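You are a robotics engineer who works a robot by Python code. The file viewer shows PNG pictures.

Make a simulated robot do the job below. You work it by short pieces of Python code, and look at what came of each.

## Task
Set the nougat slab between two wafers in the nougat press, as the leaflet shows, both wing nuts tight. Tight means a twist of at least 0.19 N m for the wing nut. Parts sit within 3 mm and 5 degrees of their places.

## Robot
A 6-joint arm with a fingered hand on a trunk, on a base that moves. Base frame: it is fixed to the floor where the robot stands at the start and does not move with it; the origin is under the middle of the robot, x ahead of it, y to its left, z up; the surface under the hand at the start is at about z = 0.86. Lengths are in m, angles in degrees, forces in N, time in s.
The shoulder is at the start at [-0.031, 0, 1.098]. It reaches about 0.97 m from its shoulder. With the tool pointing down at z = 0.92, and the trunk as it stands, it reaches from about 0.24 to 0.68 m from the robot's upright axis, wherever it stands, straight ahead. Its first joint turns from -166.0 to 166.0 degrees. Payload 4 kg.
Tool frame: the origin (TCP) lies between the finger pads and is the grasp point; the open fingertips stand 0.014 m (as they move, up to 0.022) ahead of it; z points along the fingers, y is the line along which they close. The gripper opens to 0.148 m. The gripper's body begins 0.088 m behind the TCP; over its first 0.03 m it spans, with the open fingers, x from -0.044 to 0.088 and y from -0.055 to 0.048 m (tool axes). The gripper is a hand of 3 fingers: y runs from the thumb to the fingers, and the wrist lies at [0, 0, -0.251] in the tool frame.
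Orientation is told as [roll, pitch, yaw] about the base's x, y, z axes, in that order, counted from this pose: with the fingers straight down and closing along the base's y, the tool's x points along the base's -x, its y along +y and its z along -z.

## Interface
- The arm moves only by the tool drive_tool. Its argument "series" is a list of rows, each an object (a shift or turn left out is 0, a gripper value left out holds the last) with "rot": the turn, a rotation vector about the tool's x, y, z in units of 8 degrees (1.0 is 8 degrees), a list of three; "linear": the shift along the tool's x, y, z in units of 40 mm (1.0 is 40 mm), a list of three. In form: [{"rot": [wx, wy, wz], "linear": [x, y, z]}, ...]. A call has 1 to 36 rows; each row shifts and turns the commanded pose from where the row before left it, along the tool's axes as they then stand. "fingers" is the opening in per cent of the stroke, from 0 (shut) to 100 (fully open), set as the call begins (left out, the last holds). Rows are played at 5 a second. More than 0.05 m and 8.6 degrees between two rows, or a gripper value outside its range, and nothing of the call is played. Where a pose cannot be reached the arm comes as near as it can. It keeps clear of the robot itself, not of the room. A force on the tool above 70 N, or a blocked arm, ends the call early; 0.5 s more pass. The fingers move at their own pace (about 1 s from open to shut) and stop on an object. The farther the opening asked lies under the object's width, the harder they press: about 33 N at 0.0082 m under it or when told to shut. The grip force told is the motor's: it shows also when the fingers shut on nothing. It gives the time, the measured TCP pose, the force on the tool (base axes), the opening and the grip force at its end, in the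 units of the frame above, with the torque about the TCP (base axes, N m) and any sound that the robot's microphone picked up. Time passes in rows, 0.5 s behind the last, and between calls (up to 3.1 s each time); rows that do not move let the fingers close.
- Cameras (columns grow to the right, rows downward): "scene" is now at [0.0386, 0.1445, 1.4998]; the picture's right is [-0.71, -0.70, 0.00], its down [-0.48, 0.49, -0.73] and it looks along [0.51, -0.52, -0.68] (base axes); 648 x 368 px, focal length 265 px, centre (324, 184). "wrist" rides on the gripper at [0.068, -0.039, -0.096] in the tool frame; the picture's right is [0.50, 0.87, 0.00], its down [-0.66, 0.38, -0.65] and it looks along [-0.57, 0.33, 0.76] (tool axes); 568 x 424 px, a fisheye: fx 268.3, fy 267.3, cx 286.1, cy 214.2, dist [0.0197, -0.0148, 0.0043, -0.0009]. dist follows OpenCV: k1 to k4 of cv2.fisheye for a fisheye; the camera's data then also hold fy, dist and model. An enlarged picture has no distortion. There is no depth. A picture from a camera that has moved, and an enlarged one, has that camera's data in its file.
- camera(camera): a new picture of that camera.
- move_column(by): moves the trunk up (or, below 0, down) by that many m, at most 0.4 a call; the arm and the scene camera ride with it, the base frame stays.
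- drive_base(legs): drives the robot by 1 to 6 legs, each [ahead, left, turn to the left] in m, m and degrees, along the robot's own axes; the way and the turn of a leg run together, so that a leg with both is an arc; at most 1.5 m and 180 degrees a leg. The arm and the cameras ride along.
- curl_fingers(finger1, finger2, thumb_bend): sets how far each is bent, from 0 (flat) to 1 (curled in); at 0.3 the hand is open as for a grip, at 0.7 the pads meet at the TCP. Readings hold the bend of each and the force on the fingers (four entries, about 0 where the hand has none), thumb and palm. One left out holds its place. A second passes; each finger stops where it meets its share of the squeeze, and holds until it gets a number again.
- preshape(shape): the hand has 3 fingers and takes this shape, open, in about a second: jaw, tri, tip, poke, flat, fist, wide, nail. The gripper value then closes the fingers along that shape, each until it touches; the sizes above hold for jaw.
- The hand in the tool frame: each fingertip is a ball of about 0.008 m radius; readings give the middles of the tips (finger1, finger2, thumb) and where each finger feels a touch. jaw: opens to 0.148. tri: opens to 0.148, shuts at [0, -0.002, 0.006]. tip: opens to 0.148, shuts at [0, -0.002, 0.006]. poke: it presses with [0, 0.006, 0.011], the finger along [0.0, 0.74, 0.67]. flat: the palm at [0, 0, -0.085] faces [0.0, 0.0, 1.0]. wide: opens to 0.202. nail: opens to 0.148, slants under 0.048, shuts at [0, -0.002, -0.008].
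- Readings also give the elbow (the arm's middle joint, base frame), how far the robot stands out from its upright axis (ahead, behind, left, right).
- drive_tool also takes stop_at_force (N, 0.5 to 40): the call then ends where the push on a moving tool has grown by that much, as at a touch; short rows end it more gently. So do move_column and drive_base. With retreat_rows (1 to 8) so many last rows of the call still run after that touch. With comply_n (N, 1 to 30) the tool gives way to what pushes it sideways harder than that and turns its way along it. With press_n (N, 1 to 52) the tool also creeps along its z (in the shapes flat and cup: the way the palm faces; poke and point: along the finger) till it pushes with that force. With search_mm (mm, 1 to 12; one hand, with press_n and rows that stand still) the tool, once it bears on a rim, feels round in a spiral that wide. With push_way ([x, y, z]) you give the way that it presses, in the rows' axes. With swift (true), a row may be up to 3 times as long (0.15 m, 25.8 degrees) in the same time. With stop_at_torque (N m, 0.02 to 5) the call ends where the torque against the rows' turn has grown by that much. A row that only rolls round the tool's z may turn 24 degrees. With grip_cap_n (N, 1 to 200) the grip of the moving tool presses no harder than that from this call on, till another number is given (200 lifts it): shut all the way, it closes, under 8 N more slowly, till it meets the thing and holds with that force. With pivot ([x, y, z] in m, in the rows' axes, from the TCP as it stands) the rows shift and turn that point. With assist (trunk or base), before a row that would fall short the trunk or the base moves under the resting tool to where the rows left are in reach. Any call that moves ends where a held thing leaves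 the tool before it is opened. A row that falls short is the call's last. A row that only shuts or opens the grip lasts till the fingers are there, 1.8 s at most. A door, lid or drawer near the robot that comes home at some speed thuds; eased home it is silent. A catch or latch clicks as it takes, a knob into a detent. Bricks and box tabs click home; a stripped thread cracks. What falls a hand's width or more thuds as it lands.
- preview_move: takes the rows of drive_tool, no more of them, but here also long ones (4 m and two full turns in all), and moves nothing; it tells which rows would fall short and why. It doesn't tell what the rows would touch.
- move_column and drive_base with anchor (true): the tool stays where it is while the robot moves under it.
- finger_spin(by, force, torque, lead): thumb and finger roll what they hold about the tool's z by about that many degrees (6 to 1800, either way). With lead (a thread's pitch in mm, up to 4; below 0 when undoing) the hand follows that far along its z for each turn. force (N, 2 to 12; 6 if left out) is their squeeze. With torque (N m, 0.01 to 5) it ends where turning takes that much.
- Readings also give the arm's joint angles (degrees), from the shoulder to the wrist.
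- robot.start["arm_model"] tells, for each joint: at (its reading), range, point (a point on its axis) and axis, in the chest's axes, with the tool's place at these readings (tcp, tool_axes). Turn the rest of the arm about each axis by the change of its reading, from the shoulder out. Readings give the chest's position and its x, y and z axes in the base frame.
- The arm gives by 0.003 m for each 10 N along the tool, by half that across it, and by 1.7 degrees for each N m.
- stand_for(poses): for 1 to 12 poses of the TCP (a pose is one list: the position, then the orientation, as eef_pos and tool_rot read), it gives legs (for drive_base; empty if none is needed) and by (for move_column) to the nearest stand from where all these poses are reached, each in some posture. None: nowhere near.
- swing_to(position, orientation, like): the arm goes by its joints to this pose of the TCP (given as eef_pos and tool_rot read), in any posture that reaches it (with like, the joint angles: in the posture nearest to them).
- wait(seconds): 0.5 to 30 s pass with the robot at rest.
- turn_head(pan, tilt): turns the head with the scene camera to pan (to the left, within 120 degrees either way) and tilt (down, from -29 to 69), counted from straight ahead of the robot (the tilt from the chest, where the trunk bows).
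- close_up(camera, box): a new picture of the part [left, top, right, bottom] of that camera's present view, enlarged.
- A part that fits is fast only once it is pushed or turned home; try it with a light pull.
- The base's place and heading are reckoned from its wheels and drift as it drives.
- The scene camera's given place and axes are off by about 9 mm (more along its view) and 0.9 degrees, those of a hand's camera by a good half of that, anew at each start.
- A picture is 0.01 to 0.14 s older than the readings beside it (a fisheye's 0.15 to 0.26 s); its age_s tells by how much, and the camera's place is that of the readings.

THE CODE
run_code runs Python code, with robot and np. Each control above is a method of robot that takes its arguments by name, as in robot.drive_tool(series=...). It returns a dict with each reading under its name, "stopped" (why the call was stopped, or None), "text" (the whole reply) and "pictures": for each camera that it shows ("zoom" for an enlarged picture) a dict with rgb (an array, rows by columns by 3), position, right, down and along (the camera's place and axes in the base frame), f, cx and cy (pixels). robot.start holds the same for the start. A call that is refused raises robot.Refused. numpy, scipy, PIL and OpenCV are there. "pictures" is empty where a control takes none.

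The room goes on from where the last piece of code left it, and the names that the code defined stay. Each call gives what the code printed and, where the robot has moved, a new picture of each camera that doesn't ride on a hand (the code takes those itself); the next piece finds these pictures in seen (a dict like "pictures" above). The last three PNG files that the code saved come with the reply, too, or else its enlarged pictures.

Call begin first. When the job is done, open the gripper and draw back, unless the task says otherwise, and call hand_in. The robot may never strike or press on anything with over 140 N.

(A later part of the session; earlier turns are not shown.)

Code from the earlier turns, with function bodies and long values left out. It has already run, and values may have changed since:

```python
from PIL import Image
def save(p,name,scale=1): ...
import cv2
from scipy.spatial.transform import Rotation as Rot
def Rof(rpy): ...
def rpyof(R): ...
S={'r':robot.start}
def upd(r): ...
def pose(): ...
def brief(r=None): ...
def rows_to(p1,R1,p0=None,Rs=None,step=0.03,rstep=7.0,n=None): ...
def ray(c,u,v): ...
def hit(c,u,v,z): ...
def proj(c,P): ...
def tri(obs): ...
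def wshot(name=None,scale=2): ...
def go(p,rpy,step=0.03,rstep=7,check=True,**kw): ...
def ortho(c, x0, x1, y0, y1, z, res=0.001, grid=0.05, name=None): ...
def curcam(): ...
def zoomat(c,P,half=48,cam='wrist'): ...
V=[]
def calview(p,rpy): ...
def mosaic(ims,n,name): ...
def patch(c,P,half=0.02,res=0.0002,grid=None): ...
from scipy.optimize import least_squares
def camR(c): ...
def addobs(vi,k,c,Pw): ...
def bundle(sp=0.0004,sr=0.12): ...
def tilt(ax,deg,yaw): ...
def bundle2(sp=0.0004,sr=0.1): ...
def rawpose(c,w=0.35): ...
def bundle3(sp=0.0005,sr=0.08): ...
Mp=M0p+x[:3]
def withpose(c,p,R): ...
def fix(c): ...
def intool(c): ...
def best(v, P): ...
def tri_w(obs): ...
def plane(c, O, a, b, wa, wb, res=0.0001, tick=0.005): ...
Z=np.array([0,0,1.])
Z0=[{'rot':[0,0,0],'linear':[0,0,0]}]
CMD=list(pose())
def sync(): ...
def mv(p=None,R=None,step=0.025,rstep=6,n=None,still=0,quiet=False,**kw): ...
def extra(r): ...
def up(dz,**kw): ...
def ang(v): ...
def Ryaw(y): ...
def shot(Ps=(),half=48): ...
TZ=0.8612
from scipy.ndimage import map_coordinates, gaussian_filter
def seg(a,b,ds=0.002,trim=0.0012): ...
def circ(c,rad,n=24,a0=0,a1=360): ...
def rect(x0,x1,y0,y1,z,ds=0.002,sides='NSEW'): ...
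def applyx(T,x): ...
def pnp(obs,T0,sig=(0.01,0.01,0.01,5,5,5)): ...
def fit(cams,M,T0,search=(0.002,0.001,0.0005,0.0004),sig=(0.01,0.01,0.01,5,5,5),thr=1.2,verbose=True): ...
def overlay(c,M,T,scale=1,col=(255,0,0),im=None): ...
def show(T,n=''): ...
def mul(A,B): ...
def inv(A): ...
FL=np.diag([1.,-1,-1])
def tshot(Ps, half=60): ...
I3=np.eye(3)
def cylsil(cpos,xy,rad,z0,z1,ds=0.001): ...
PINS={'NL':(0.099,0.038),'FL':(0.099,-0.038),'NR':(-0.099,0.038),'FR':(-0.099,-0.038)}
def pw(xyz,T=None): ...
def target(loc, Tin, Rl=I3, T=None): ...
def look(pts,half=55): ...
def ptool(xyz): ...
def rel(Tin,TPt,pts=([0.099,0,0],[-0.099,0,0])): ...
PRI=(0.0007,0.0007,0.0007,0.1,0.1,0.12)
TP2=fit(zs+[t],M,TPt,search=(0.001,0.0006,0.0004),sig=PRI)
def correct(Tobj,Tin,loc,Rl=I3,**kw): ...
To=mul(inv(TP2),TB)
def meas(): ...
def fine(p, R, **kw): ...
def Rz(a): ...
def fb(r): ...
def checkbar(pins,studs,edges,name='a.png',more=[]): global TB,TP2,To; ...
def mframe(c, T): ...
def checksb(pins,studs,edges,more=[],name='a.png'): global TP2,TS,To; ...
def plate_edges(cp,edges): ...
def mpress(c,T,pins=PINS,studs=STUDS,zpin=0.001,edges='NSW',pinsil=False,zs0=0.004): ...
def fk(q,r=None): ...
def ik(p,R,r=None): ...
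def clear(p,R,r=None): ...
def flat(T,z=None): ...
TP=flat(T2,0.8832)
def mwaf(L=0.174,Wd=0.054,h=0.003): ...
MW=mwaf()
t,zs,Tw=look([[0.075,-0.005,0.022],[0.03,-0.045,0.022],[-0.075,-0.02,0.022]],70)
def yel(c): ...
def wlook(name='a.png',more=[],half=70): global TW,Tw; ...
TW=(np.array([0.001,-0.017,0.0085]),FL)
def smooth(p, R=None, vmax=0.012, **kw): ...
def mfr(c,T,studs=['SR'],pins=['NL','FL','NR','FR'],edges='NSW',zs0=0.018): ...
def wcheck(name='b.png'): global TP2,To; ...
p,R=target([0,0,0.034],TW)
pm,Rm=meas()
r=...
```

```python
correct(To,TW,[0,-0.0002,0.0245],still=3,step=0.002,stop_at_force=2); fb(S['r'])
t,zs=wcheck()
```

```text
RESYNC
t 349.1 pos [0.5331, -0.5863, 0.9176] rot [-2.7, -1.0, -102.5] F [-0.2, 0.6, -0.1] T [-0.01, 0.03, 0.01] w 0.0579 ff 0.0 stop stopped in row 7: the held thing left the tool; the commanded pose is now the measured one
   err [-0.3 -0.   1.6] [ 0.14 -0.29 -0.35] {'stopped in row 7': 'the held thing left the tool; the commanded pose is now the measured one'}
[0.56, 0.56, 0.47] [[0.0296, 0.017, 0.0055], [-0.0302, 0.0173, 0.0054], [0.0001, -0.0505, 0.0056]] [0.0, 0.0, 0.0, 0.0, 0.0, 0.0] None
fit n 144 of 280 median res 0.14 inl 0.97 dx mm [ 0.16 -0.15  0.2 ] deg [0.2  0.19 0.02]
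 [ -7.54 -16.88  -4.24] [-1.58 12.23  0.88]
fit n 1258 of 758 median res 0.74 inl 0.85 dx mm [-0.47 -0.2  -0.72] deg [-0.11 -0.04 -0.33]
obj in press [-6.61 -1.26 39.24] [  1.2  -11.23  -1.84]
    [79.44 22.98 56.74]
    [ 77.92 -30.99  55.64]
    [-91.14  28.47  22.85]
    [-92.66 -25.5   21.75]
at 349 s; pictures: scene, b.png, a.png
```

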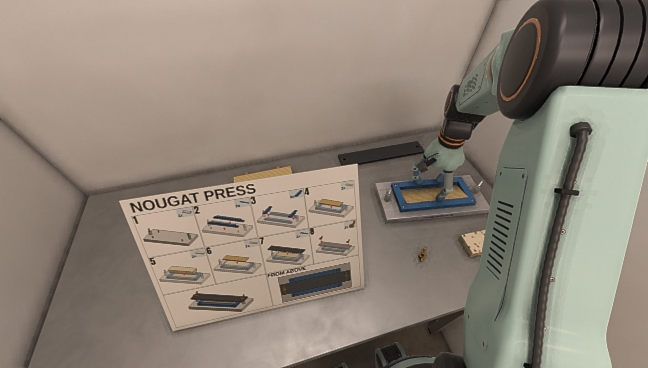

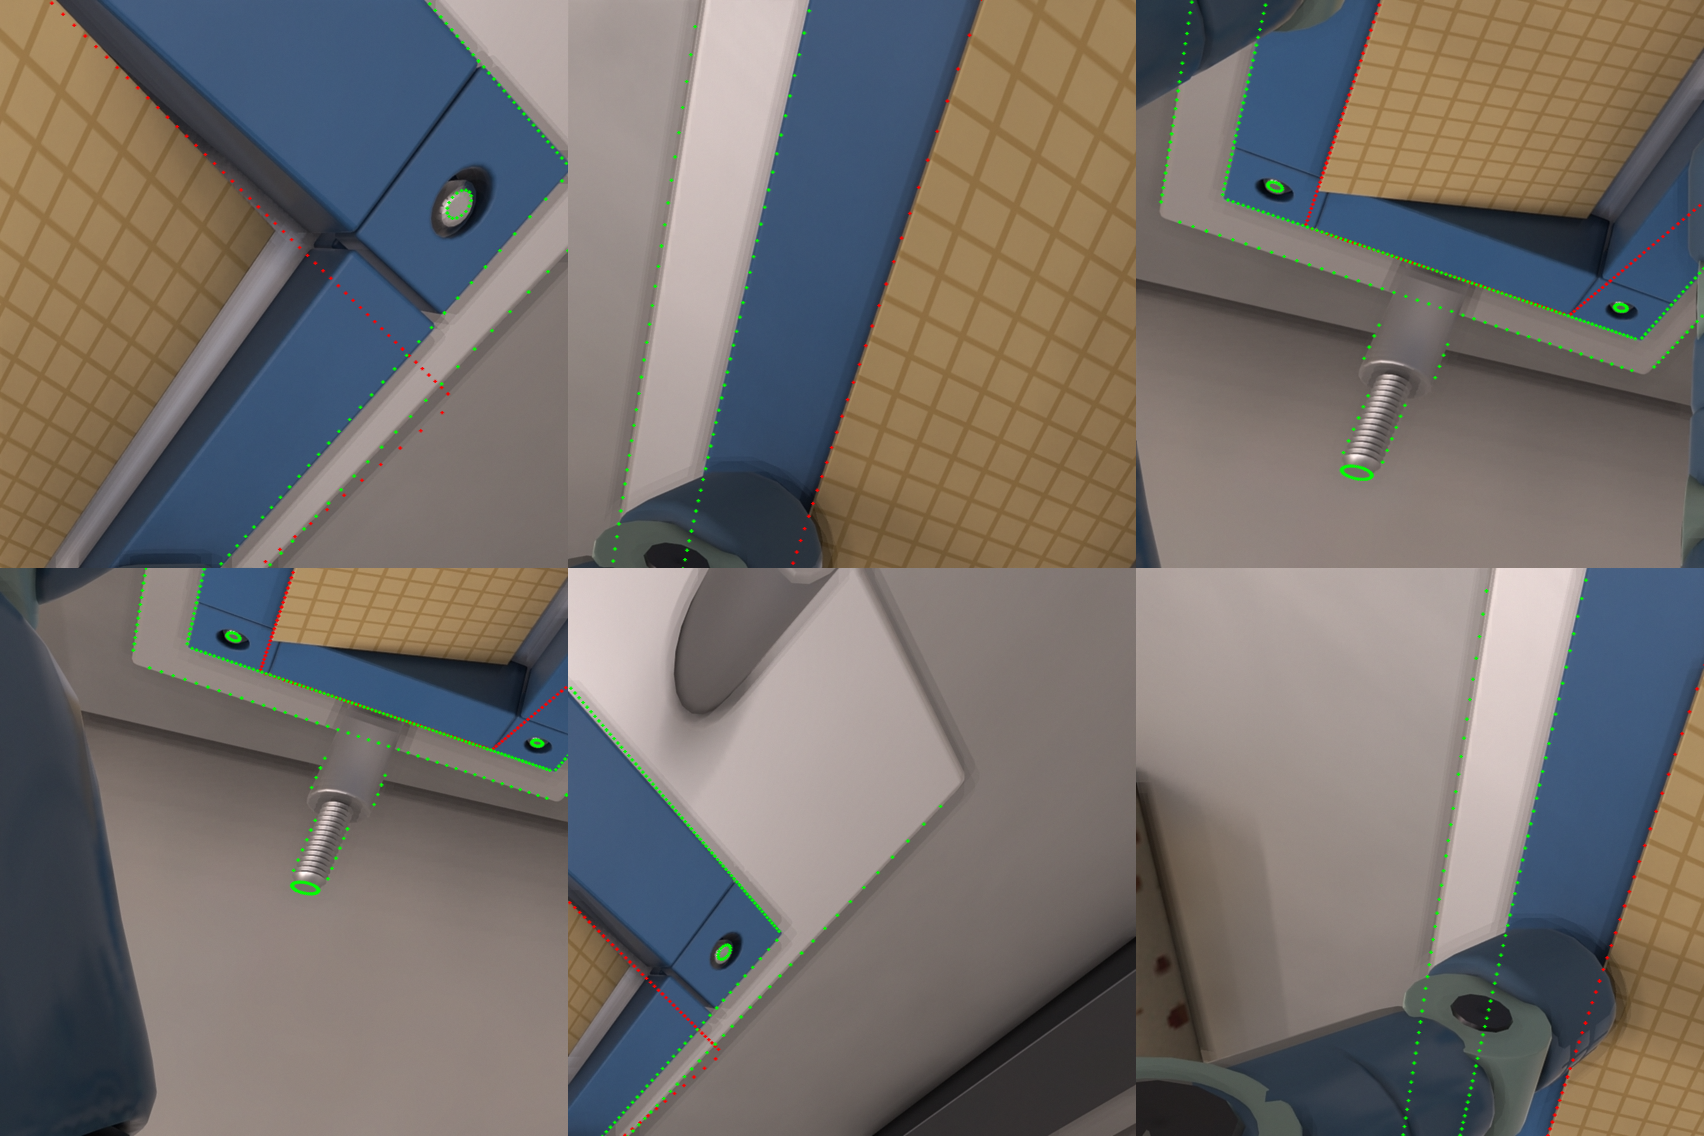

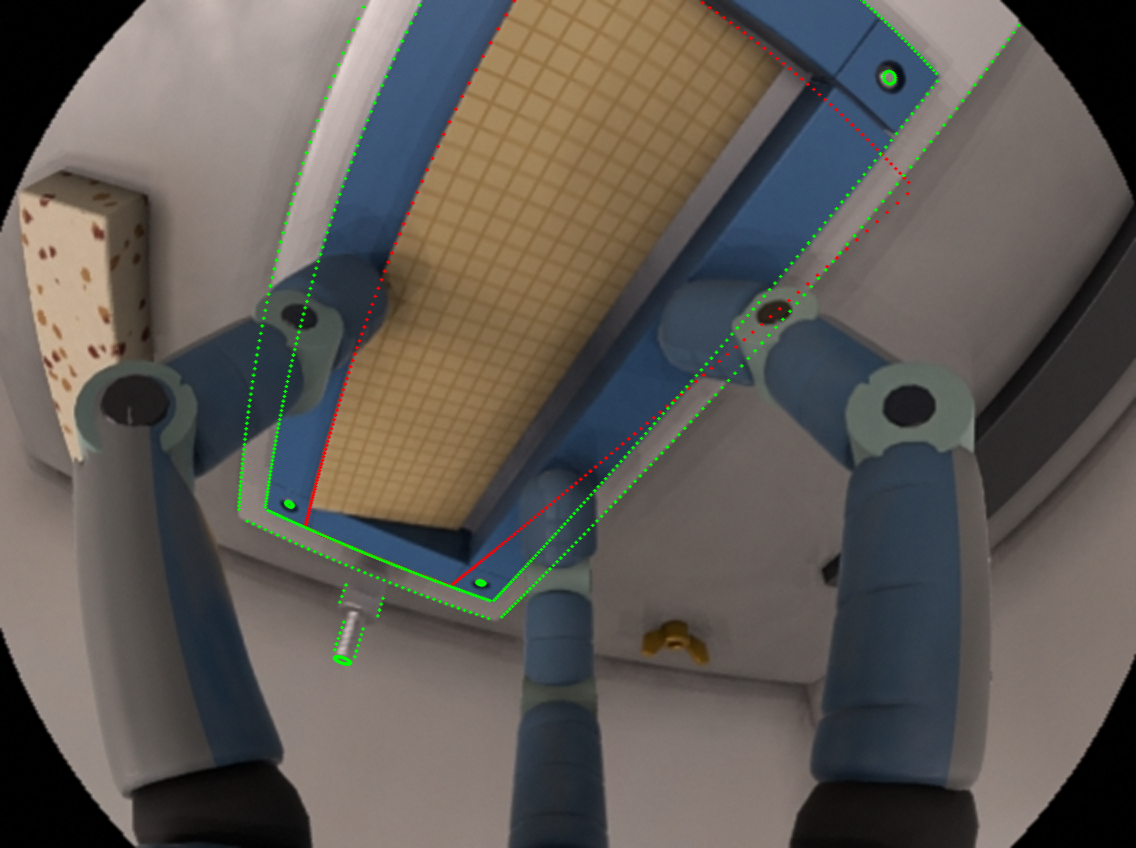

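```python
up(0.025,step=0.008,still=2)
t,zs,Tw=look([ptool([0.08,0.02,0.016]),ptool([0.08,-0.02,0.01]),ptool([0.0,0.03,0.016]),ptool([-0.085,0,0.012]),ptool([-0.125,0,0.03])],60)
TPt=mul(inv(Tw),TP); M=mfr(t,TPt)
TP2=fit(zs+[t],M,TPt,search=(0.0015,0.0008,0.0005),sig=PRI)
T0=mul(TP2,(np.array([0,0.005,0.008]),Rot.from_euler('x',17.5,degrees=True).as_matrix()))
T1=fit([yel(c) for c in zs+[t]],MW,T0,search=(0.003,0.0015,0.0008),sig=(0.004,0.004,0.001,1,0.3,2),thr=6)
T1=fit(zs,MW,T1,search=(0.0006,0.0004),sig=(0.004,0.004,0.001,1,0.3,2))
To=rel(T1,TP2,([0.087,0.027,0],[0.087,-0.027,0],[-0.087,0.027,0],[-0.087,-0.027,0]))
mosaic([overlay(z,M,TP2,col=(0,255,0),im=overlay(z,MW,T1)) for z in zs],3,'b.png'); save(t,'a.png',2)
```

```text
t 350.3 pos [0.5326, -0.5861, 0.9429] rot [-2.7, -1.0, -102.5] F [0.4, 0.0, 0.3] T [0.03, 0.01, 0.01] w 0.0579 ff 0.2 stop None
   err [-0.5  0.2  0.3] [0. 0. 0.] {'mean force': [-0.23, -0.23, 0.23]}
fit n 966 of 758 median res 0.59 inl 0.84 dx mm [-0.32 -0.25  0.06] deg [ 0.02 -0.21 -0.29]
fit n 536 of 280 median res 0.61 inl 0.97 dx mm [-0.36  0.13 -2.32] deg [-0.24  0.23 -0.17]
fit n 296 of 280 median res 0.29 inl 1.0 dx mm [-0.17 -0.08 -0.71] deg [-0.18  0.49 -0.04]
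obj in press [-0.49  4.82 11.03] [17.07 -0.73  0.18]
    [86.32 30.91 20.06]
    [ 86.68 -20.71   4.21]
    [-87.67  30.36  17.85]
    [-87.3  -21.26   2.  ]
at 350 s; pictures: scene, b.png, a.png
```

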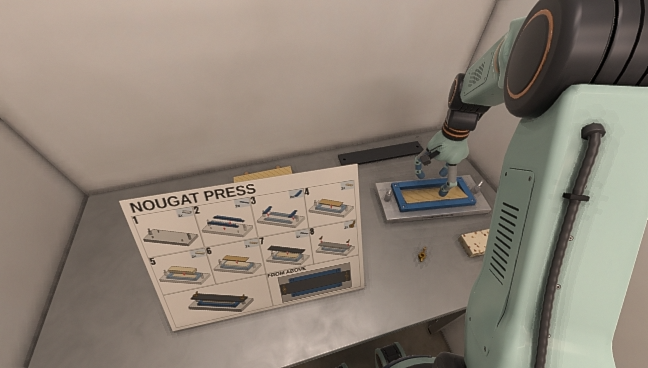

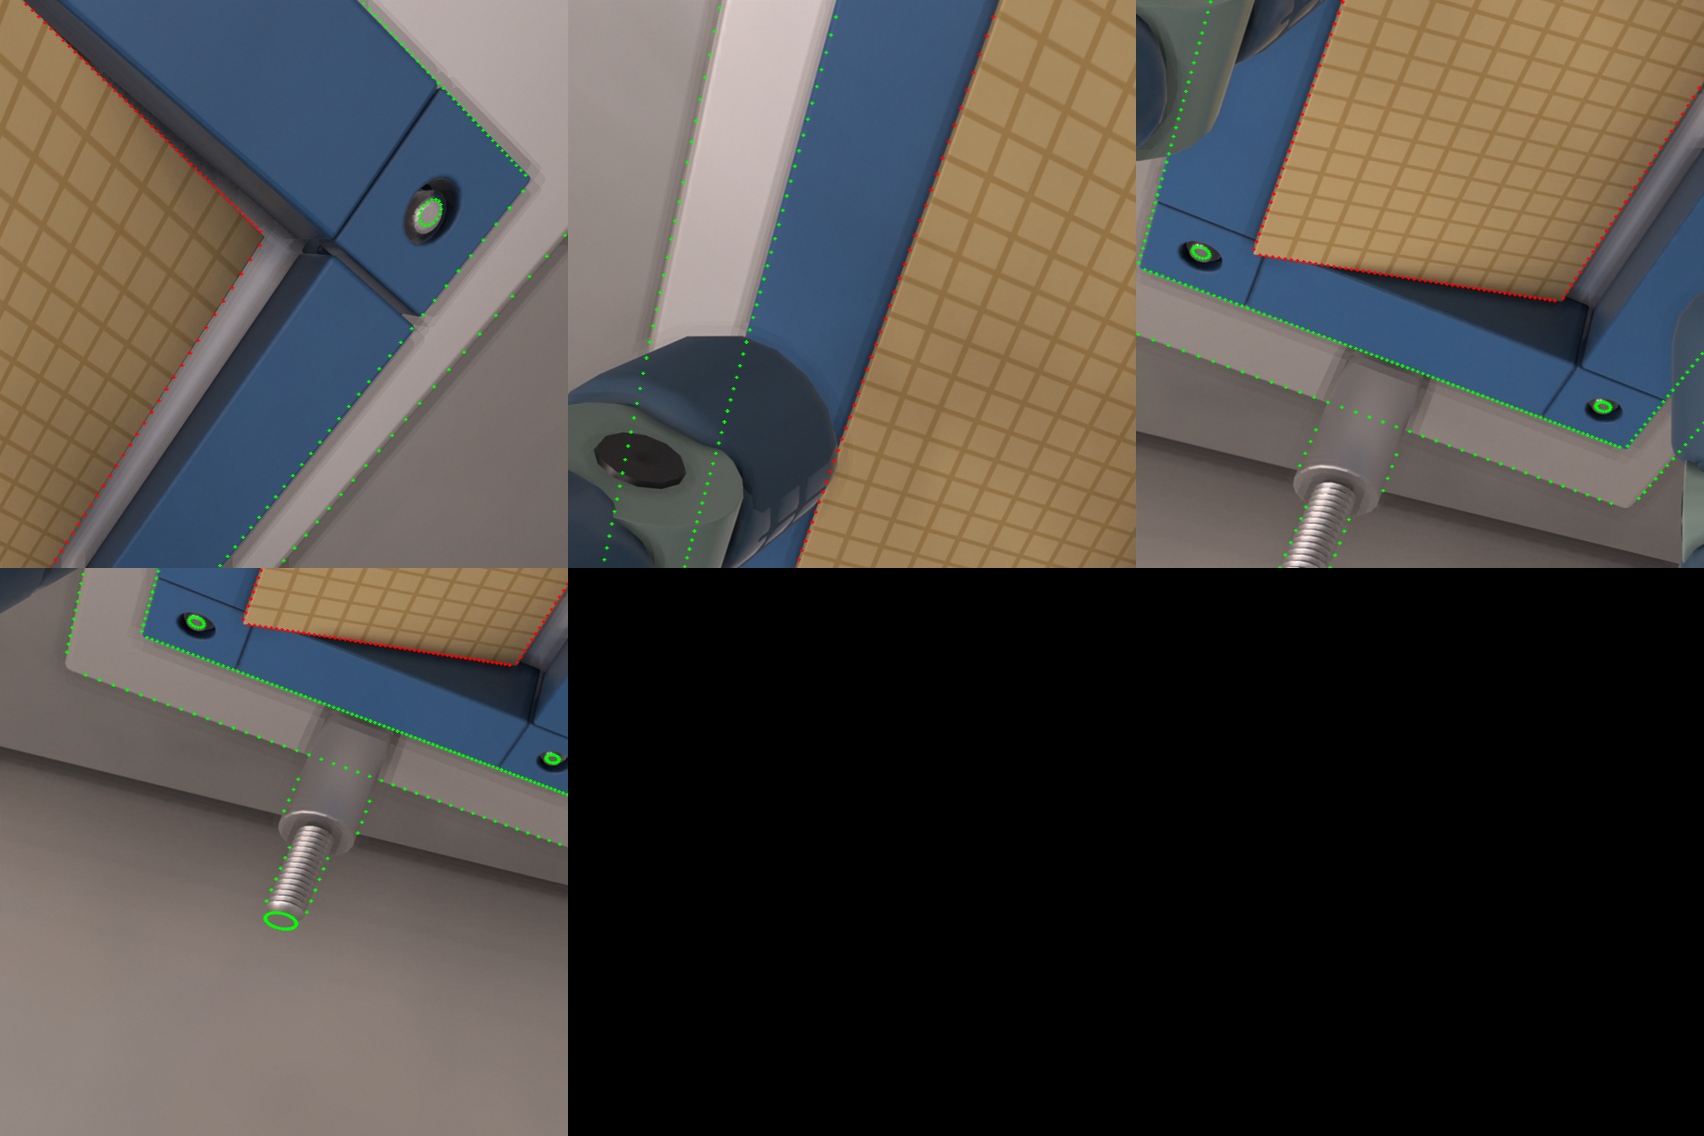

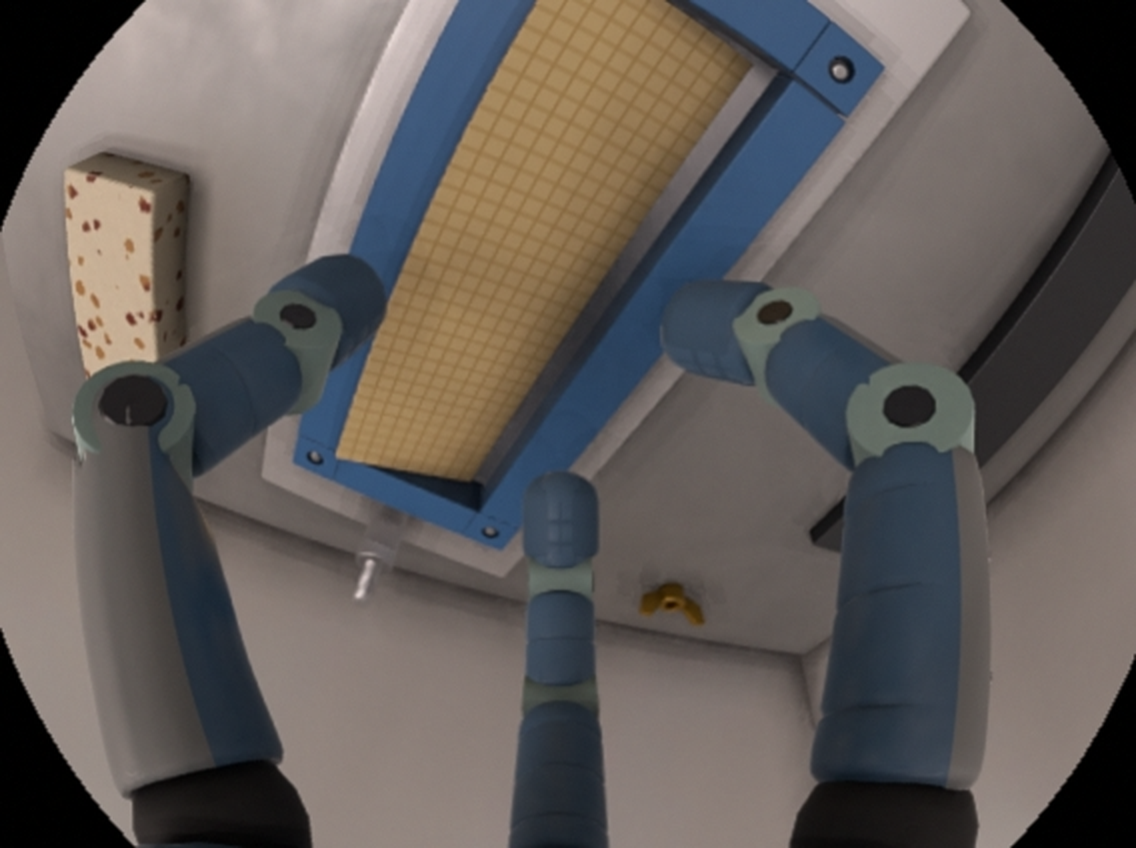

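```python
TPn=flat(mul(Tw,TP2),0.8832); show(TPn); show(TP)
TP=(0.5*(TP[0]+TPn[0]),Rz(0.5*(ang(TP[1][:,0])+ang(TPn[1][:,0]))))
def tool_for(tip_tool,loc,Rtilt=I3,yawl=0):
    # tool pose with the tool point tip_tool at loc (press frame); tool x along press x
    R=TP[1]@Rz(yawl)@Rtilt@FL
    return pw(loc)-R@np.array(tip_tool),R
def Rx(a): return Rot.from_euler('x',a,degrees=True).as_matrix()
def Ry(a): return Rot.from_euler('y',a,degrees=True).as_matrix()
th=np.array([0,-0.0507,0.0058])
p,R=tool_for(th,[0,0.042,0.032],Rx(-5)); print(rpyof(R))
fine(p,R,step=0.006,stop_at_force=2)
r=up(-0.011,step=0.001,stop_at_force=2); fb(r)
pm,Rm=meas(); print(TP[1].T@(pm+Rm@th-TP[0]))
up(0.001,still=1); pm,Rm=meas(); print(TP[1].T@(pm+Rm@th-TP[0]))
r=mv(CMD[0]+TP[1]@[0,-0.012,0],step=0.001,stop_at_force=3,still=2); fb(r)
pm,Rm=meas(); print(TP[1].T@(pm+Rm@th-TP[0]))
f,_=shot(); save(f,'a.png',2)
```

```text
[ 515.57 -583.28  883.2 ] [ 0.   0.  77.8]
 [ 515.88 -583.02  883.2 ] [ 0.    0.   77.51]
[ 5.00000000e+00 -1.27222187e-14 -1.02344478e+02]
t 351.7 pos [0.5233, -0.586, 0.9256] rot [5.1, -0.1, -102.7] F [-0.9, -0.5, -0.5] T [-0.01, -0.02, -0.02] w 0.0581 ff 0.1 stop None
   err [-0.3 -0.9  0.4] [-0.11 -0.14 -0.36] {'mean force': [0.28, -0.2, -0.61]}
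RESYNC
t 354.2 pos [0.523, -0.5855, 0.9183] rot [4.9, 0.0, -102.6] F [-0.3, -0.1, 1.5] T [0.01, 0.06, 0.03] w 0.0584 ff 1.1 stop stopped in row 10: the force on the tool changed by as much as was asked; the commanded pose now lies on the row's line, as far along as the tool got
   err [-0.6 -0.4  4.1] [ 0.03  0.03 -0.26] {'touch': [None, None, [-0.0005, -0.0554, 0.0154]], 'stopped in row 10': "the force on the tool changed by as much as was asked; the commanded pose now lies on the row's line, as far along as the tool got"}
[0.56, 0.56, 0.48] [[0.0296, 0.017, 0.0055], [-0.0285, 0.0178, 0.0055], [0.0002, -0.0504, 0.0074]] [0.0, 0.0, 0.0, 0.1, 1.8, 0.0] [None, None, [-0.0005, -0.0554, 0.0154]]
[-0.00040712  0.04229184  0.02468701]
t 354.8 pos [0.5229, -0.5854, 0.9187] rot [5.0, 0.0, -102.6] F [0.1, -0.6, 0.3] T [0.02, 0.04, -0.02] w 0.0589 ff 0.0 stop None
   err [-0.1  0.1 -0.6] [-0.02 -0.1   0.  ] {}
[-0.00033927  0.0424142   0.02503161]
t 358.0 pos [0.5336, -0.5871, 0.9202] rot [5.0, 0.0, -102.6] F [-0.6, 0.6, 0.5] T [0.01, 0.01, -0.04] w 0.0583 ff 0.1 stop None
   err [-1.1  1.   0.9] [-0.02 -0.1   0.  ] {'mean force': [-0.02, 0.0, 0.28]}
[0.56, 0.56, 0.47] [[0.0296, 0.017, 0.0055], [-0.0285, 0.0178, 0.0055], [-0.0006, -0.0499, 0.0057]] [0.0, 0.1, 0.0, 0.1, 0.0, 0.0] None
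[0.00040593 0.03083168 0.0262362 ]
at 358 s; pictures: scene, a.png
```

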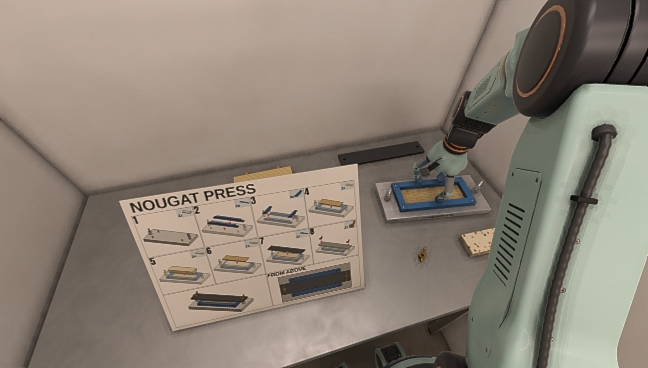

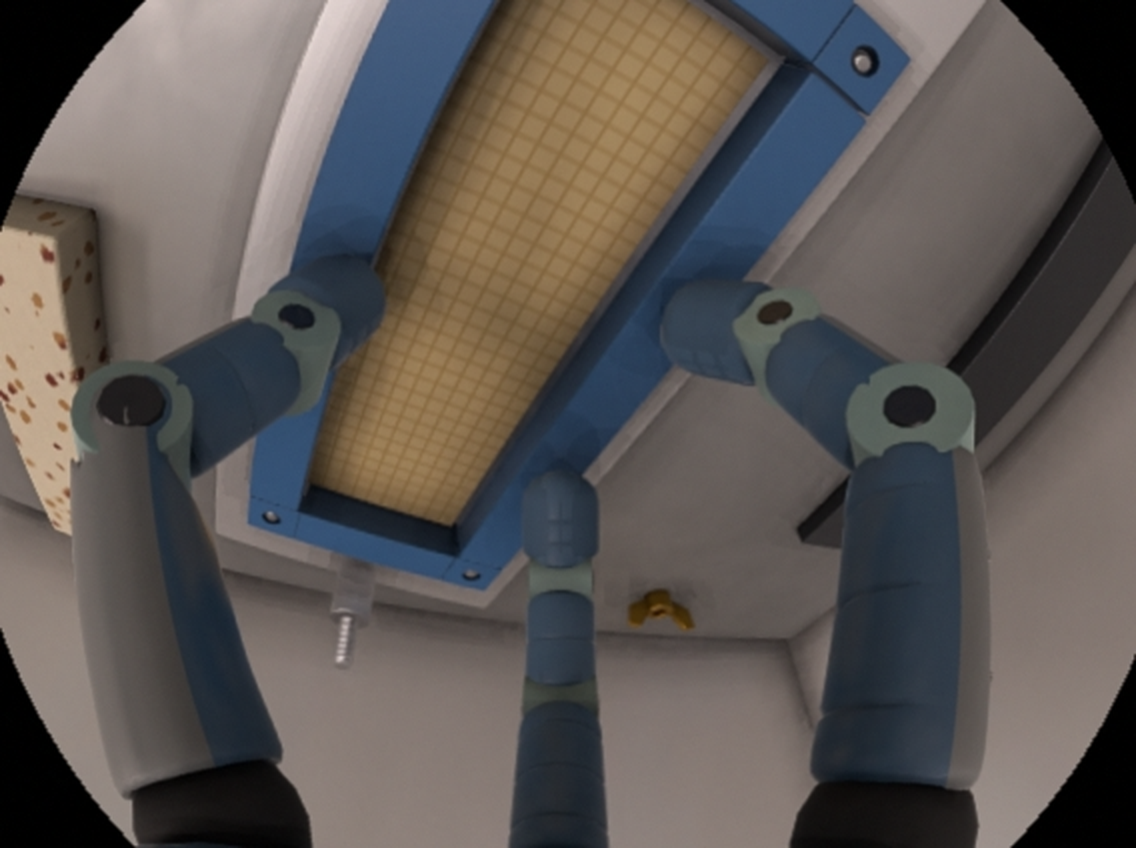

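```python
up(0.03,step=0.01)
def campose(loc,yawl=0,Rt=I3):
    R=TP[1]@Rz(yawl)@Rt@FL; return pw(loc)-R@Mp,R
def pressview(loc,yawl=0,Rt=I3,pts=None,half=60,studs=['SL','SR'],edges='NSEW',zs0=0.018,Mx=None,**kw):
    p,R=campose(loc,yawl,Rt); mv(p,R,still=3,**kw)
    pts=pts or [[0.09,0.03,0.01],[0.09,-0.03,0.01],[-0.09,0,0.01],[0.132,0,0.04],[-0.132,0,0.04]]
    f,zs=shot([pw(q) for q in pts],half); zs=[z for z in zs if z]
    M=mpress(f,TP,list(PINS),studs,edges=edges,zs0=zs0) if Mx is None else Mx(f)
    T2=fit(zs,M,TP,search=(0.0015,0.0008,0.0005),sig=PRI)
    D=inv(T2); cv=lambda c: withpose(c,*mul(D,(c['position'],camR(c))))
    return cv(f),[cv(z) for z in zs],M,T2
I0=(np.zeros(3),I3)
f,zs,M,T2=pressview([0.06,0.0,0.19],fingers=90); show(T2)
T1=fit([yel(c) for c in zs],MW,(np.array([0,0.002,0]),I3),search=(0.002,0.001,0.0006),sig=(0.004,0.004,0.001,1,0.3,2),thr=6); show(T1)
mosaic([overlay(z,M,I0,col=(0,255,0),im=overlay(z,MW,T1)) for z in zs],3,'b.png')
Image.fromarray(plane(f,[0,0,0.003],[-1,0,0],[0,-1,0],0.12,0.055,res=0.0002,tick=0.01)).save('a.png')
```

```text
t 359.2 pos [0.5352, -0.5878, 0.9488] rot [5.1, 0.0, -102.6] F [-0.6, 0.4, -0.2] T [0.01, 0.0, 0.02] w 0.0583 ff 0.1 stop None
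   err [ 0.5  0.3 -0.5] [-0.04 -0.2   0.  ] {}
t 360.3 pos [0.5486, -0.5954, 0.982] rot [0.2, -0.1, -102.1] F [-0.5, -0.7, 1.4] T [0.01, -0.02, 0.01] w 0.1318 ff 0.1 stop None
   err [ 0.3 -0.8 -1.1] [-0.14 -0.17  0.24] {'mean force': [-0.13, -0.27, 0.07]}
fit n 223 of 458 median res 0.39 inl 0.89 dx mm [-0.44 -0.57 -1.24] deg [-0.32  0.02  0.25]
 [ 515.29 -583.72  881.96] [-5.000e-02  3.200e-01  7.791e+01]
fit n 218 of 280 median res 0.12 inl 1.0 dx mm [ 0.23 -0.86  3.11] deg [ 0.07  0.08 -0.13]
 [0.23 1.14 3.11] [ 0.07  0.08 -0.13]
at 360 s; pictures: scene, b.png, a.png
```

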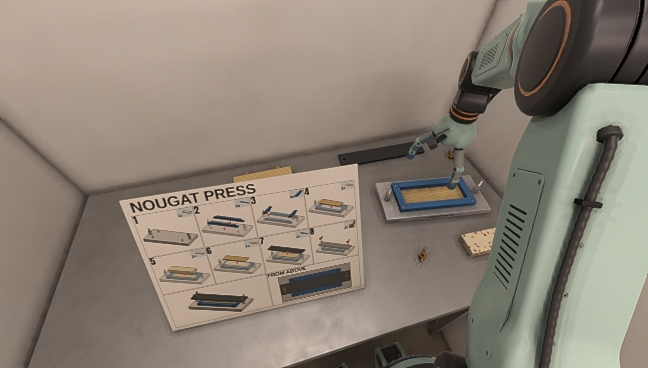

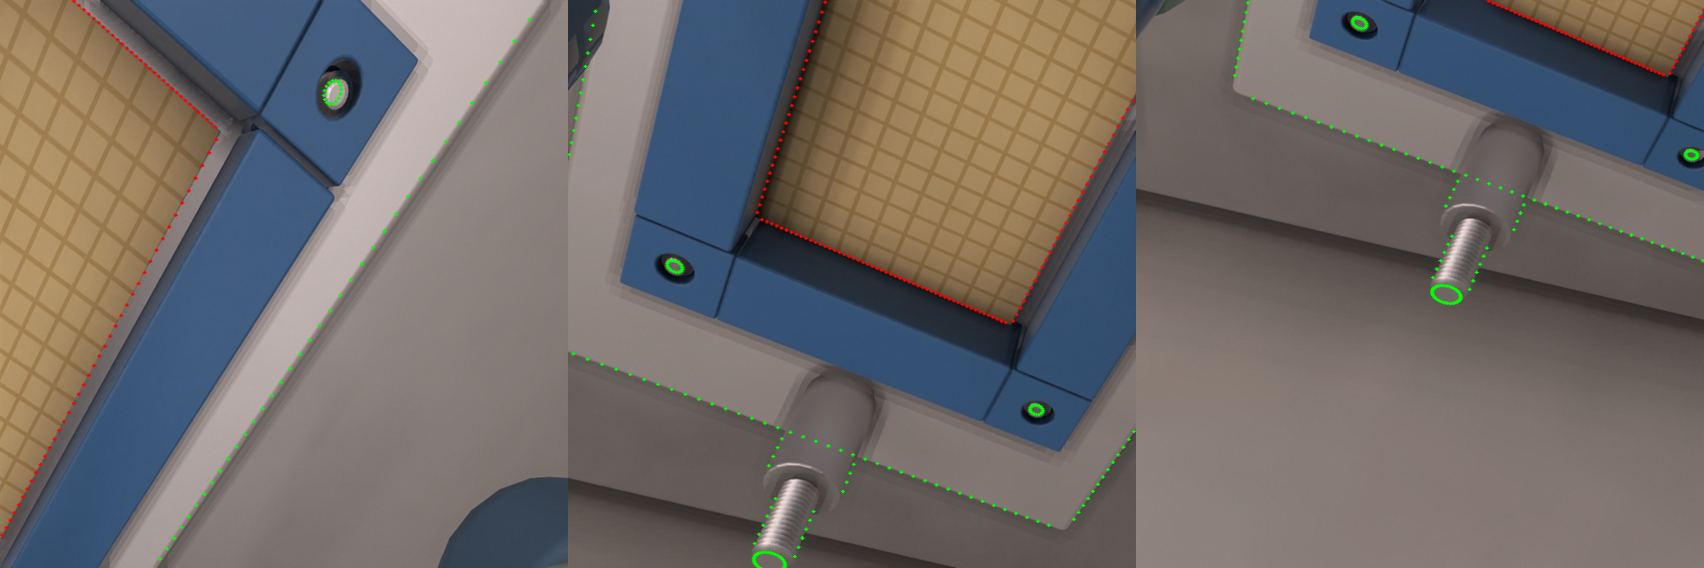

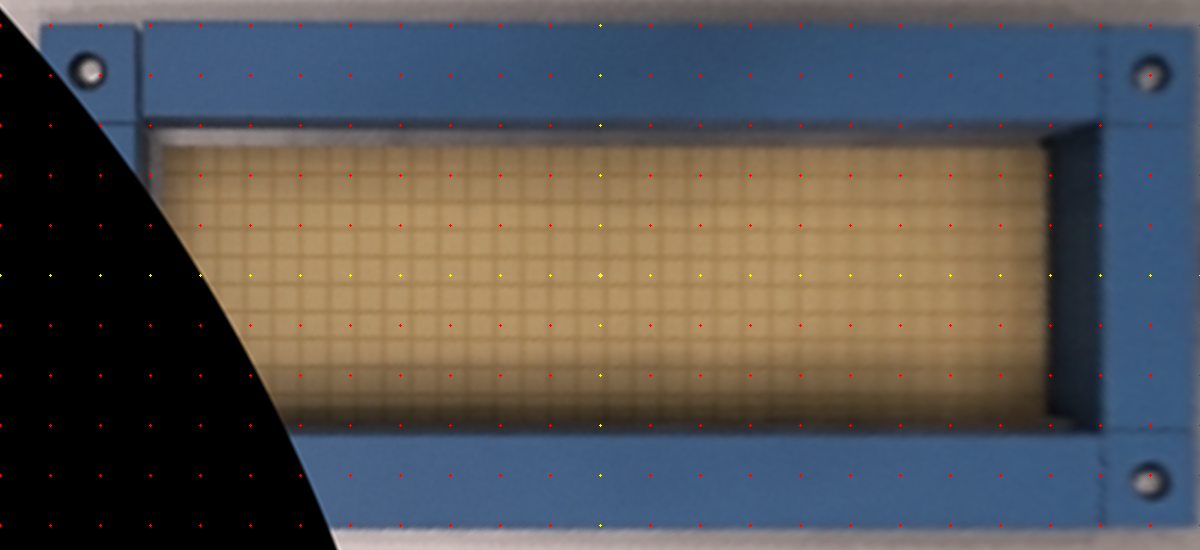

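```python
for L,Wd in [(0.176,0.054),(0.177,0.055),(0.178,0.056)]:
    T1=fit([yel(c) for c in zs],mwaf(L,Wd),(np.array([-0.001,0.001,0]),I3),search=(0.002,0.001,0.0006),sig=(0.004,0.004,0.001,1,0.3,2),thr=6); show(T1,str(L))
MW=mwaf(0.177,0.055)
es=np.array([np.cos(np.radians(83.6)),np.sin(np.radians(83.6)),0]); O=np.array([0.3465,-0.672,0.8846])
mosaic([plane(V[i]['f']['slab'],O,-es,np.cross(es,Z),0.11,0.045,res=0.0002,tick=0.01) for i in (0,2,6)],1,'a.png')
```

```text
fit n 221 of 284 median res 0.14 inl 0.95 dx mm [ 0.52 -0.11  1.16] deg [ 0.09 -0.06 -0.13]
0.176 [-0.48  0.89  1.16] [ 0.09 -0.06 -0.13]
fit n 220 of 286 median res 0.13 inl 0.99 dx mm [0.14 0.23 0.13] deg [ 0.04 -0.12 -0.1 ]
0.177 [-0.86  1.23  0.13] [ 0.04 -0.12 -0.1 ]
fit n 205 of 290 median res 0.11 inl 1.0 dx mm [-0.19  0.6  -0.94] deg [ 0.05 -0.09 -0.12]
0.178 [-1.19  1.6  -0.94] [ 0.05 -0.09 -0.12]
at 360 s; pictures: a.png
```

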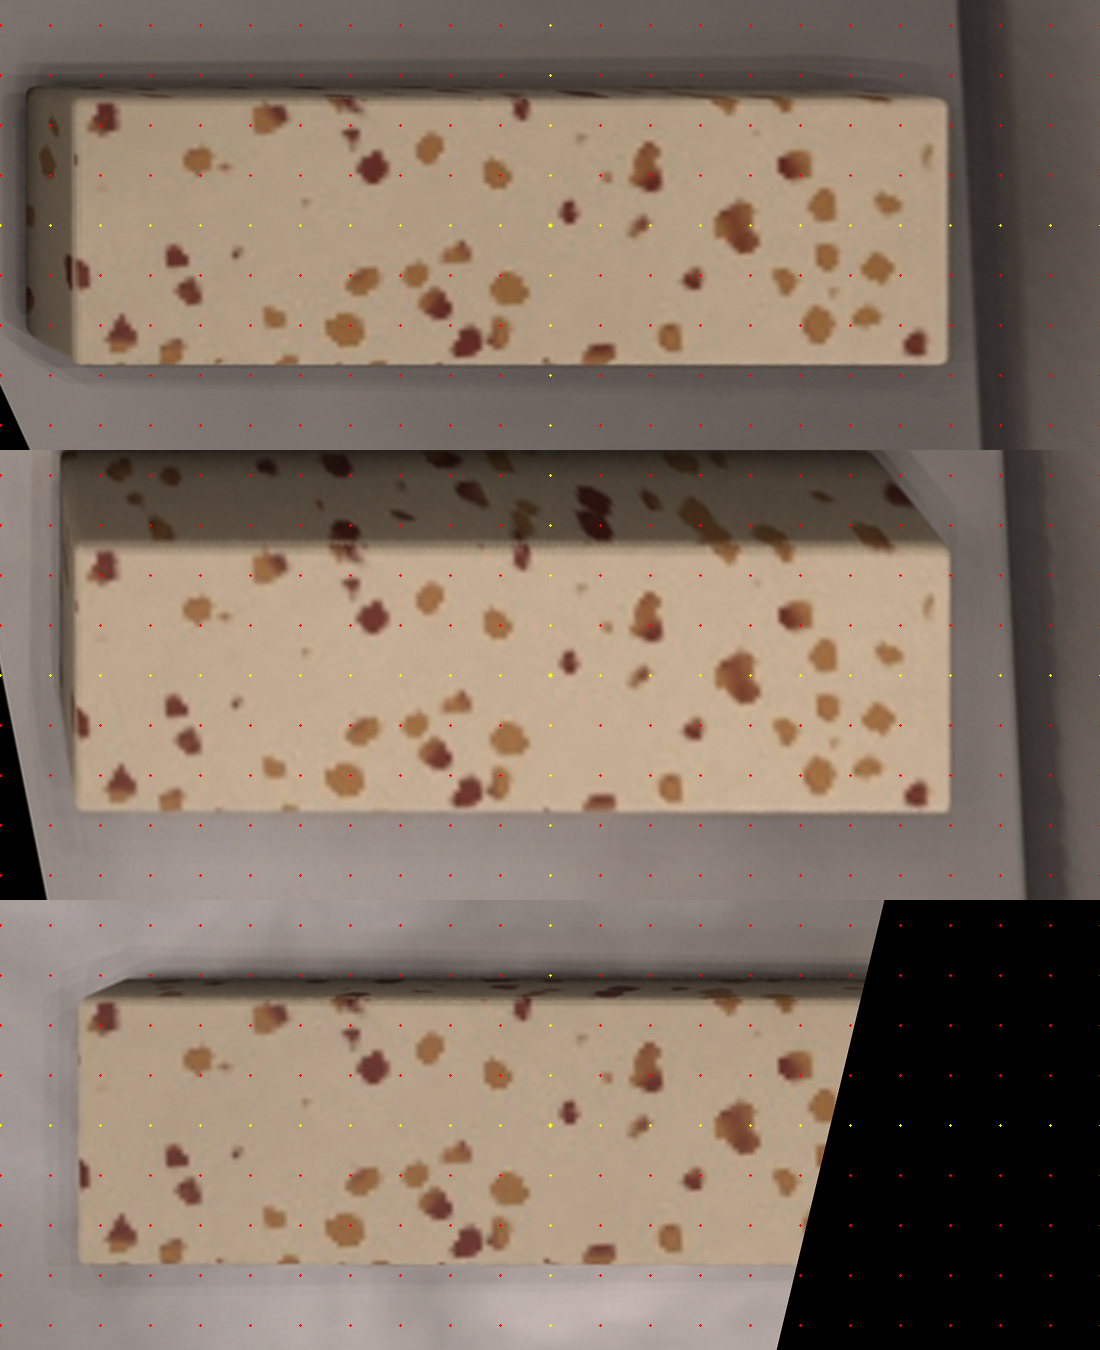

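```python
HS=0.0235
Tsl_old=(O+0.0076*es-0.0012*np.cross(es,Z)-[0,0,HS],Rz(83.6))
def rectobj(c,T,h,wa=0.09,wb=0.03,res=0.0002): return plane(c,T[0]+T[1]@[0,0,h],-T[1][:,0],-T[1][:,1],wa,wb,res=res,tick=None)
REF=cv2.cvtColor(rectobj(V[0]['f']['slab'],Tsl_old,HS),cv2.COLOR_RGB2GRAY).astype('float32')
bl=[(198,160),(373,167),(430,148),(496,173),(569,212),(648,168),(737,226),(795,165),(693,279),(183,274),(362,280),(437,303),(509,288),(824,205),(878,268),(819,324),(274,318),(345,328),(670,337),(121,332)]
bl=[(u-512+450,v-231+150) for u,v in bl]
def track(cams,T,sig=(0.005,0.005,0.005,5,5,5),sr=20):
    for it in range(2):
        obs=[]
        for c in cams:
            if c is None: continue
            g=cv2.cvtColor(rectobj(c,T,HS,0.1,0.04),cv2.COLOR_RGB2GRAY).astype('float32')
            for u,v in bl:
                Tm=REF[v-24:v+25,u-24:u+25]; W_=g[v+50-24-sr:v+50+25+sr,u+50-24-sr:u+50+25+sr]
                if W_.min()<1: continue
                m=cv2.matchTemplate(W_,Tm,cv2.TM_CCOEFF_NORMED); _,mx,_,(a,b)=cv2.minMaxLoc(m)
                if mx>0.9 and 0<a<m.shape[1]-1 and 0<b<m.shape[0]-1:
                    da=(m[b,a-1]-m[b,a+1])/(2*(m[b,a-1]-2*m[b,a]+m[b,a+1])); db=(m[b-1,a]-m[b+1,a])/(2*(m[b-1,a]-2*m[b,a]+m[b+1,a]))
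                    X=np.array([(450-u)*0.0002,(v-150)*0.0002,HS]); X2=X+[-(a+da-sr)*0.0002,(b+db-sr)*0.0002,0]
                    obs.append((c,X,T[0]+T[1]@X2))
        sg=np.r_[sig[:3],np.radians(sig[3:])]
        def f(x):
            p,R=applyx(T,x); out=[]
            for c,X,Q in obs:
                d=Q-c['position']; d/=np.linalg.norm(d); out+=list(np.cross(d,p+R@X-c['position'])/0.0001)
            return np.r_[out,x/sg]
        s=least_squares(f,np.zeros(6),x_scale=sg,loss='soft_l1'); T=applyx(T,s.x); sr=8
    print('track n',len(obs),'rms',np.sqrt(np.mean(s.fun[:-6]**2)).round(2)); return T
MSL=rect(-0.0873,0.0873,-0.0266,0.0266,HS-0.0004,0.002)
TPold=(np.array([0.51704,-0.58074,0.8832]),Rz(77.6))
Tsl=mul(mul(TP,inv(TPold)),Tsl_old); show(Tsl)
Rg=Ryaw(ang(Tsl[1][:,0])-180); pg=Tsl[0]+0.020*Rg[:,1]; pg[2]=TZ+HS-0.0045+0.006; print(pg)
mv([0.42,-0.62,0.99],Rg,fingers=62)
mv(pg+[0,0,0.09]); mv(pg+[0,0,0.035],step=0.012,still=2,stop_at_force=4)
f,zs=shot([Tsl[0]+Tsl[1]@[x,0,HS] for x in (0.055,0,-0.055)],75)
Tsl=track(zs,Tsl,sig=(0.004,0.004,0.001,0.3,0.3,1)); show(Tsl)
Image.fromarray(overlay(f,MSL,Tsl,2)).save('a.png')
```

```text
[ 344.92 -666.89  861.1 ] [ 0.    0.   83.66]
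[ 0.3648011 -0.6690956  0.8862   ]
t 362.1 pos [0.421, -0.6199, 0.9897] rot [0.1, -0.1, -96.2] F [0.4, 0.4, -0.1] T [0.0, -0.02, -0.01] w 0.0921 ff 0.0 stop None
   err [ 1.   0.1 -0.3] [-0.11 -0.09  0.14] {}
t 363.3 pos [0.3648, -0.6675, 0.9764] rot [0.1, -0.1, -96.2] F [0.0, 0.1, 0.1] T [0.0, -0.03, -0.01] w 0.0922 ff 0.1 stop None
   err [-0.   1.6  0.2] [-0.11 -0.09  0.14] {}
t 366.0 pos [0.3628, -0.668, 0.9212] rot [0.1, -0.2, -96.2] F [-0.2, -0.7, 0.0] T [0.0, -0.01, -0.02] w 0.0922 ff 0.0 stop None
   err [-2.   1.1  0. ] [-0.21 -0.08  0.14] {'mean force': [-0.06, 0.15, -0.24]}
track n 29 rms 0.27
 [ 344.   -667.04  861.65] [-3.000e-02  9.000e-02  8.369e+01]
at 366 s; pictures: scene, a.png
```

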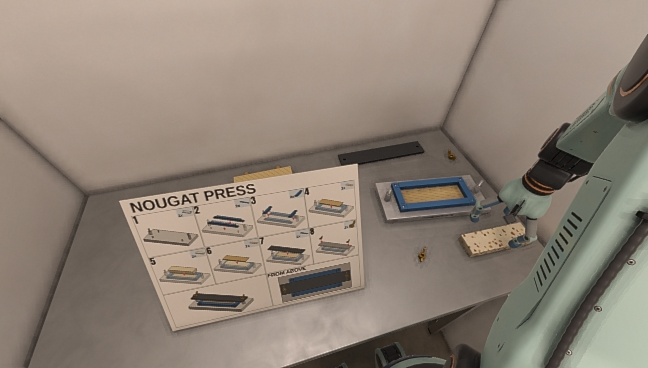

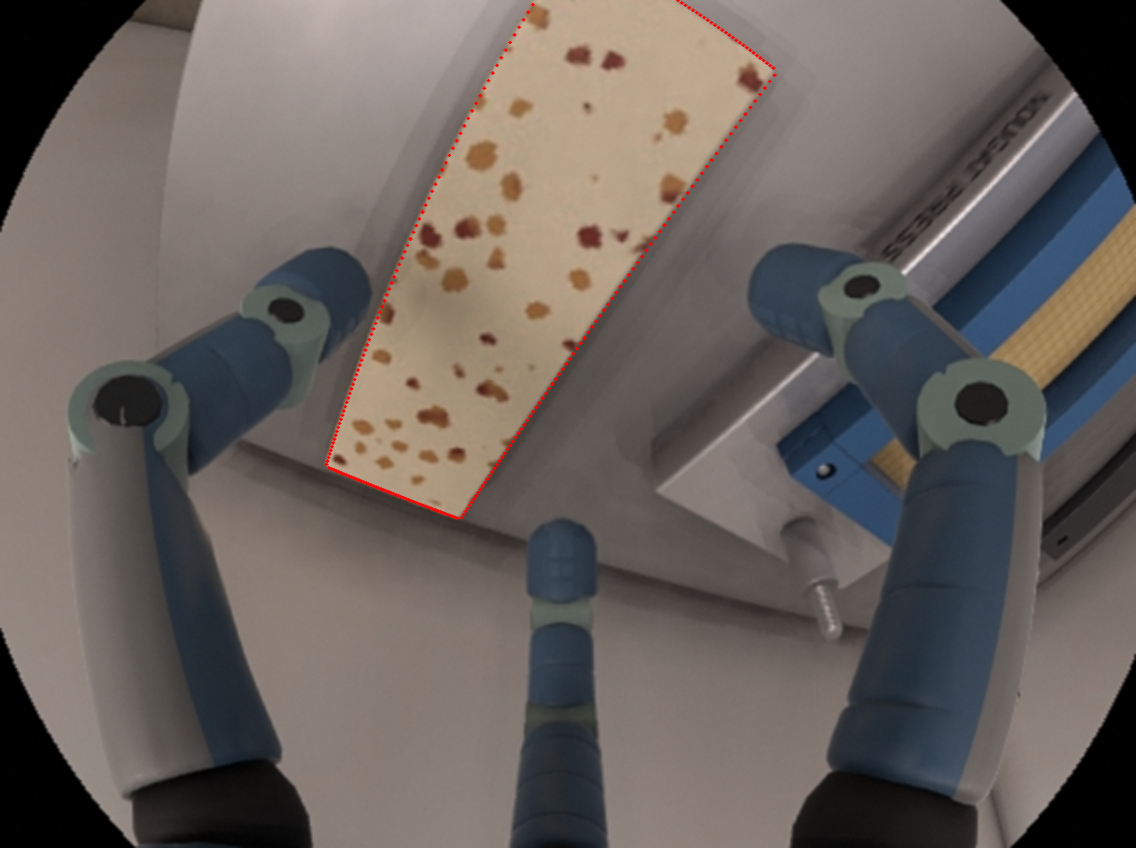

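```python
mv(grip_cap_n=13,quiet=True)
r=upd(robot.curl_fingers(finger1=0.53,finger2=0.53)); fb(r)
Rg=Ryaw(ang(Tsl[1][:,0])-180); pg=Tsl[0]+0.019*Rg[:,1]; pg[2]=Tsl[0][2]+HS-0.005+0.006
fine(pg+[0,0,0.018],Rg,step=0.008,stop_at_force=3)
fine(pg,Rg,step=0.004,stop_at_force=3)
def slook(more=[],sig=(0.004,0.004,0.004,3,3,3),half=75):
    global TSL,Tw
    y=TSL[0][1];z=TSL[0][2]-HS
    t,zs,Tw=look([[0.06,y+0.005,z],[0.015,y,z],[-0.055,y,z]]+more,half)
    TSL=track(zs[:3],TSL,sig); show((TSL[0],TSL[1]@FL)); return t,zs
TSL=mul(inv(meas()),Tsl); t,zs=slook()
d=np.array([0,-(-0.014-TSL[0][1]),TSL[0][2]-(0.006-0.005+HS)]); print(d)
r=mv(CMD[0]+CMD[1]@d,step=0.001,stop_at_force=2,still=2); fb(r)
t,zs=slook()
for b in [0.47,0.485,0.50,0.51,0.52]:
    r=upd(robot.curl_fingers(thumb_bend=b)); fb(r)
    if r['finger forces'][4]>9: break
brief(r); t,zs=slook(); save(t,'a.png',2)
```

```text
[0.53, 0.53, 0.45] [[0.0351, 0.0194, 0.0053], [-0.0353, 0.0201, 0.0061], [0.0005, -0.054, 0.0058]] [0.0, 0.0, 0.0, 0.1, 0.0, 0.0] None
t 368.4 pos [0.3646, -0.6692, 0.9019] rot [0.2, 0.3, -96.2] F [-0.6, 0.3, 0.4] T [0.01, 0.02, 0.01] w 0.0664 ff 0.1 stop None
   err [ 0.7  0.6 -2.1] [ 0.06 -0.27  0.25] {'mean force': [-0.04, -0.42, -0.17]}
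t 370.1 pos [0.3632, -0.669, 0.8872] rot [0.1, -0.1, -96.2] F [-0.8, -0.1, -0.5] T [0.03, -0.03, 0.0] w 0.0664 ff 0.1 stop None
   err [ 1.1  0.3 -0.5] [-0.01 -0.32  0.35] {'mean force': [-0.23, -0.42, 0.39]}
track n 18 rms 0.23
 [ -0.36 -18.4   25.38] [0.08 0.22 0.09]
[ 0.         -0.00440264  0.00087864]
t 371.9 pos [0.3583, -0.6692, 0.8865] rot [0.1, -0.1, -96.2] F [0.8, -0.5, 0.7] T [0.02, 0.01, 0.0] w 0.0663 ff 0.5 stop None
   err [ 0.6 -0.4 -0.3] [-0.01 -0.32  0.35] {'mean force': [0.88, -0.24, 0.3], 'touch': [[0.0338, 0.0118, 0.0053], [-0.0349, 0.0118, 0.0062], None]}
[0.53, 0.53, 0.45] [[0.0341, 0.0201, 0.0069], [-0.0344, 0.0192, 0.0071], [0.0005, -0.054, 0.0058]] [0.4, 0.4, 0.1, 0.0, 0.0, 0.0] [[0.0338, 0.0118, 0.0053], [-0.0349, 0.0118, 0.0062], None]
numpy/_core/fromnumeric.py:3860: RuntimeWarning: Mean of empty slice.
  return _methods._mean(a, axis=axis, dtype=dtype,
numpy/_core/_methods.py:144: RuntimeWarning: invalid value encountered in scalar divide
  ret = ret.dtype.type(ret / rcount)
track n 0 rms nan
 [ -0.36 -18.4   25.38] [0.08 0.22 0.09]
[0.53, 0.53, 0.47] [[0.0341, 0.0201, 0.0069], [-0.0344, 0.0192, 0.0071], [-0.0006, -0.0514, 0.0059]] [0.0, 0.2, 0.0, 0.1, 0.1, 0.0] None
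[0.53, 0.53, 0.48] [[0.0341, 0.0201, 0.0069], [-0.0344, 0.0192, 0.0071], [0.0004, -0.0495, 0.0057]] [0.1, 0.3, 0.1, 0.0, 0.2, 0.0] None
[0.53, 0.53, 0.49] [[0.0343, 0.0196, 0.0059], [-0.0355, 0.0186, 0.0051], [0.0, -0.046, 0.0048]] [3.8, 3.3, 0.0, 0.0, 7.2, 0.0] [[0.0335, 0.0135, 0.0064], [-0.0352, 0.0126, 0.0055], [-0.0003, -0.0411, 0.0049]]
[0.53, 0.53, 0.49] [[0.0334, 0.0198, 0.005], [-0.0341, 0.0198, 0.0046], [-0.0006, -0.0472, 0.0064]] [2.0, 1.7, 0.1, 0.0, 3.8, 0.0] [[0.0338, 0.0129, 0.0054], [-0.0339, 0.0133, 0.0051], [-0.0001, -0.0413, 0.0059]]
[0.53, 0.52, 0.51] [[0.0346, 0.0211, 0.0068], [-0.0339, 0.0209, 0.0073], [0.0002, -0.0449, 0.0079]] [4.3, 4.1, 0.0, 0.0, 9.1, 0.1] [[0.0339, 0.0151, 0.0071], [-0.0344, 0.0152, 0.0071], [-0.0003, -0.0386, 0.007]]
t 378.3 pos [0.3575, -0.6684, 0.8864] rot [0.2, -0.2, -96.1] F [0.1, 0.3, 1.7] T [-0.03, -0.08, 0.01] w 0.0587 ff 8.8 stop None
track n 1 rms 0.0
 [ -0.47 -20.21  25.54] [-0.29  0.35  1.17]
at 378 s; pictures: scene, a.png
```

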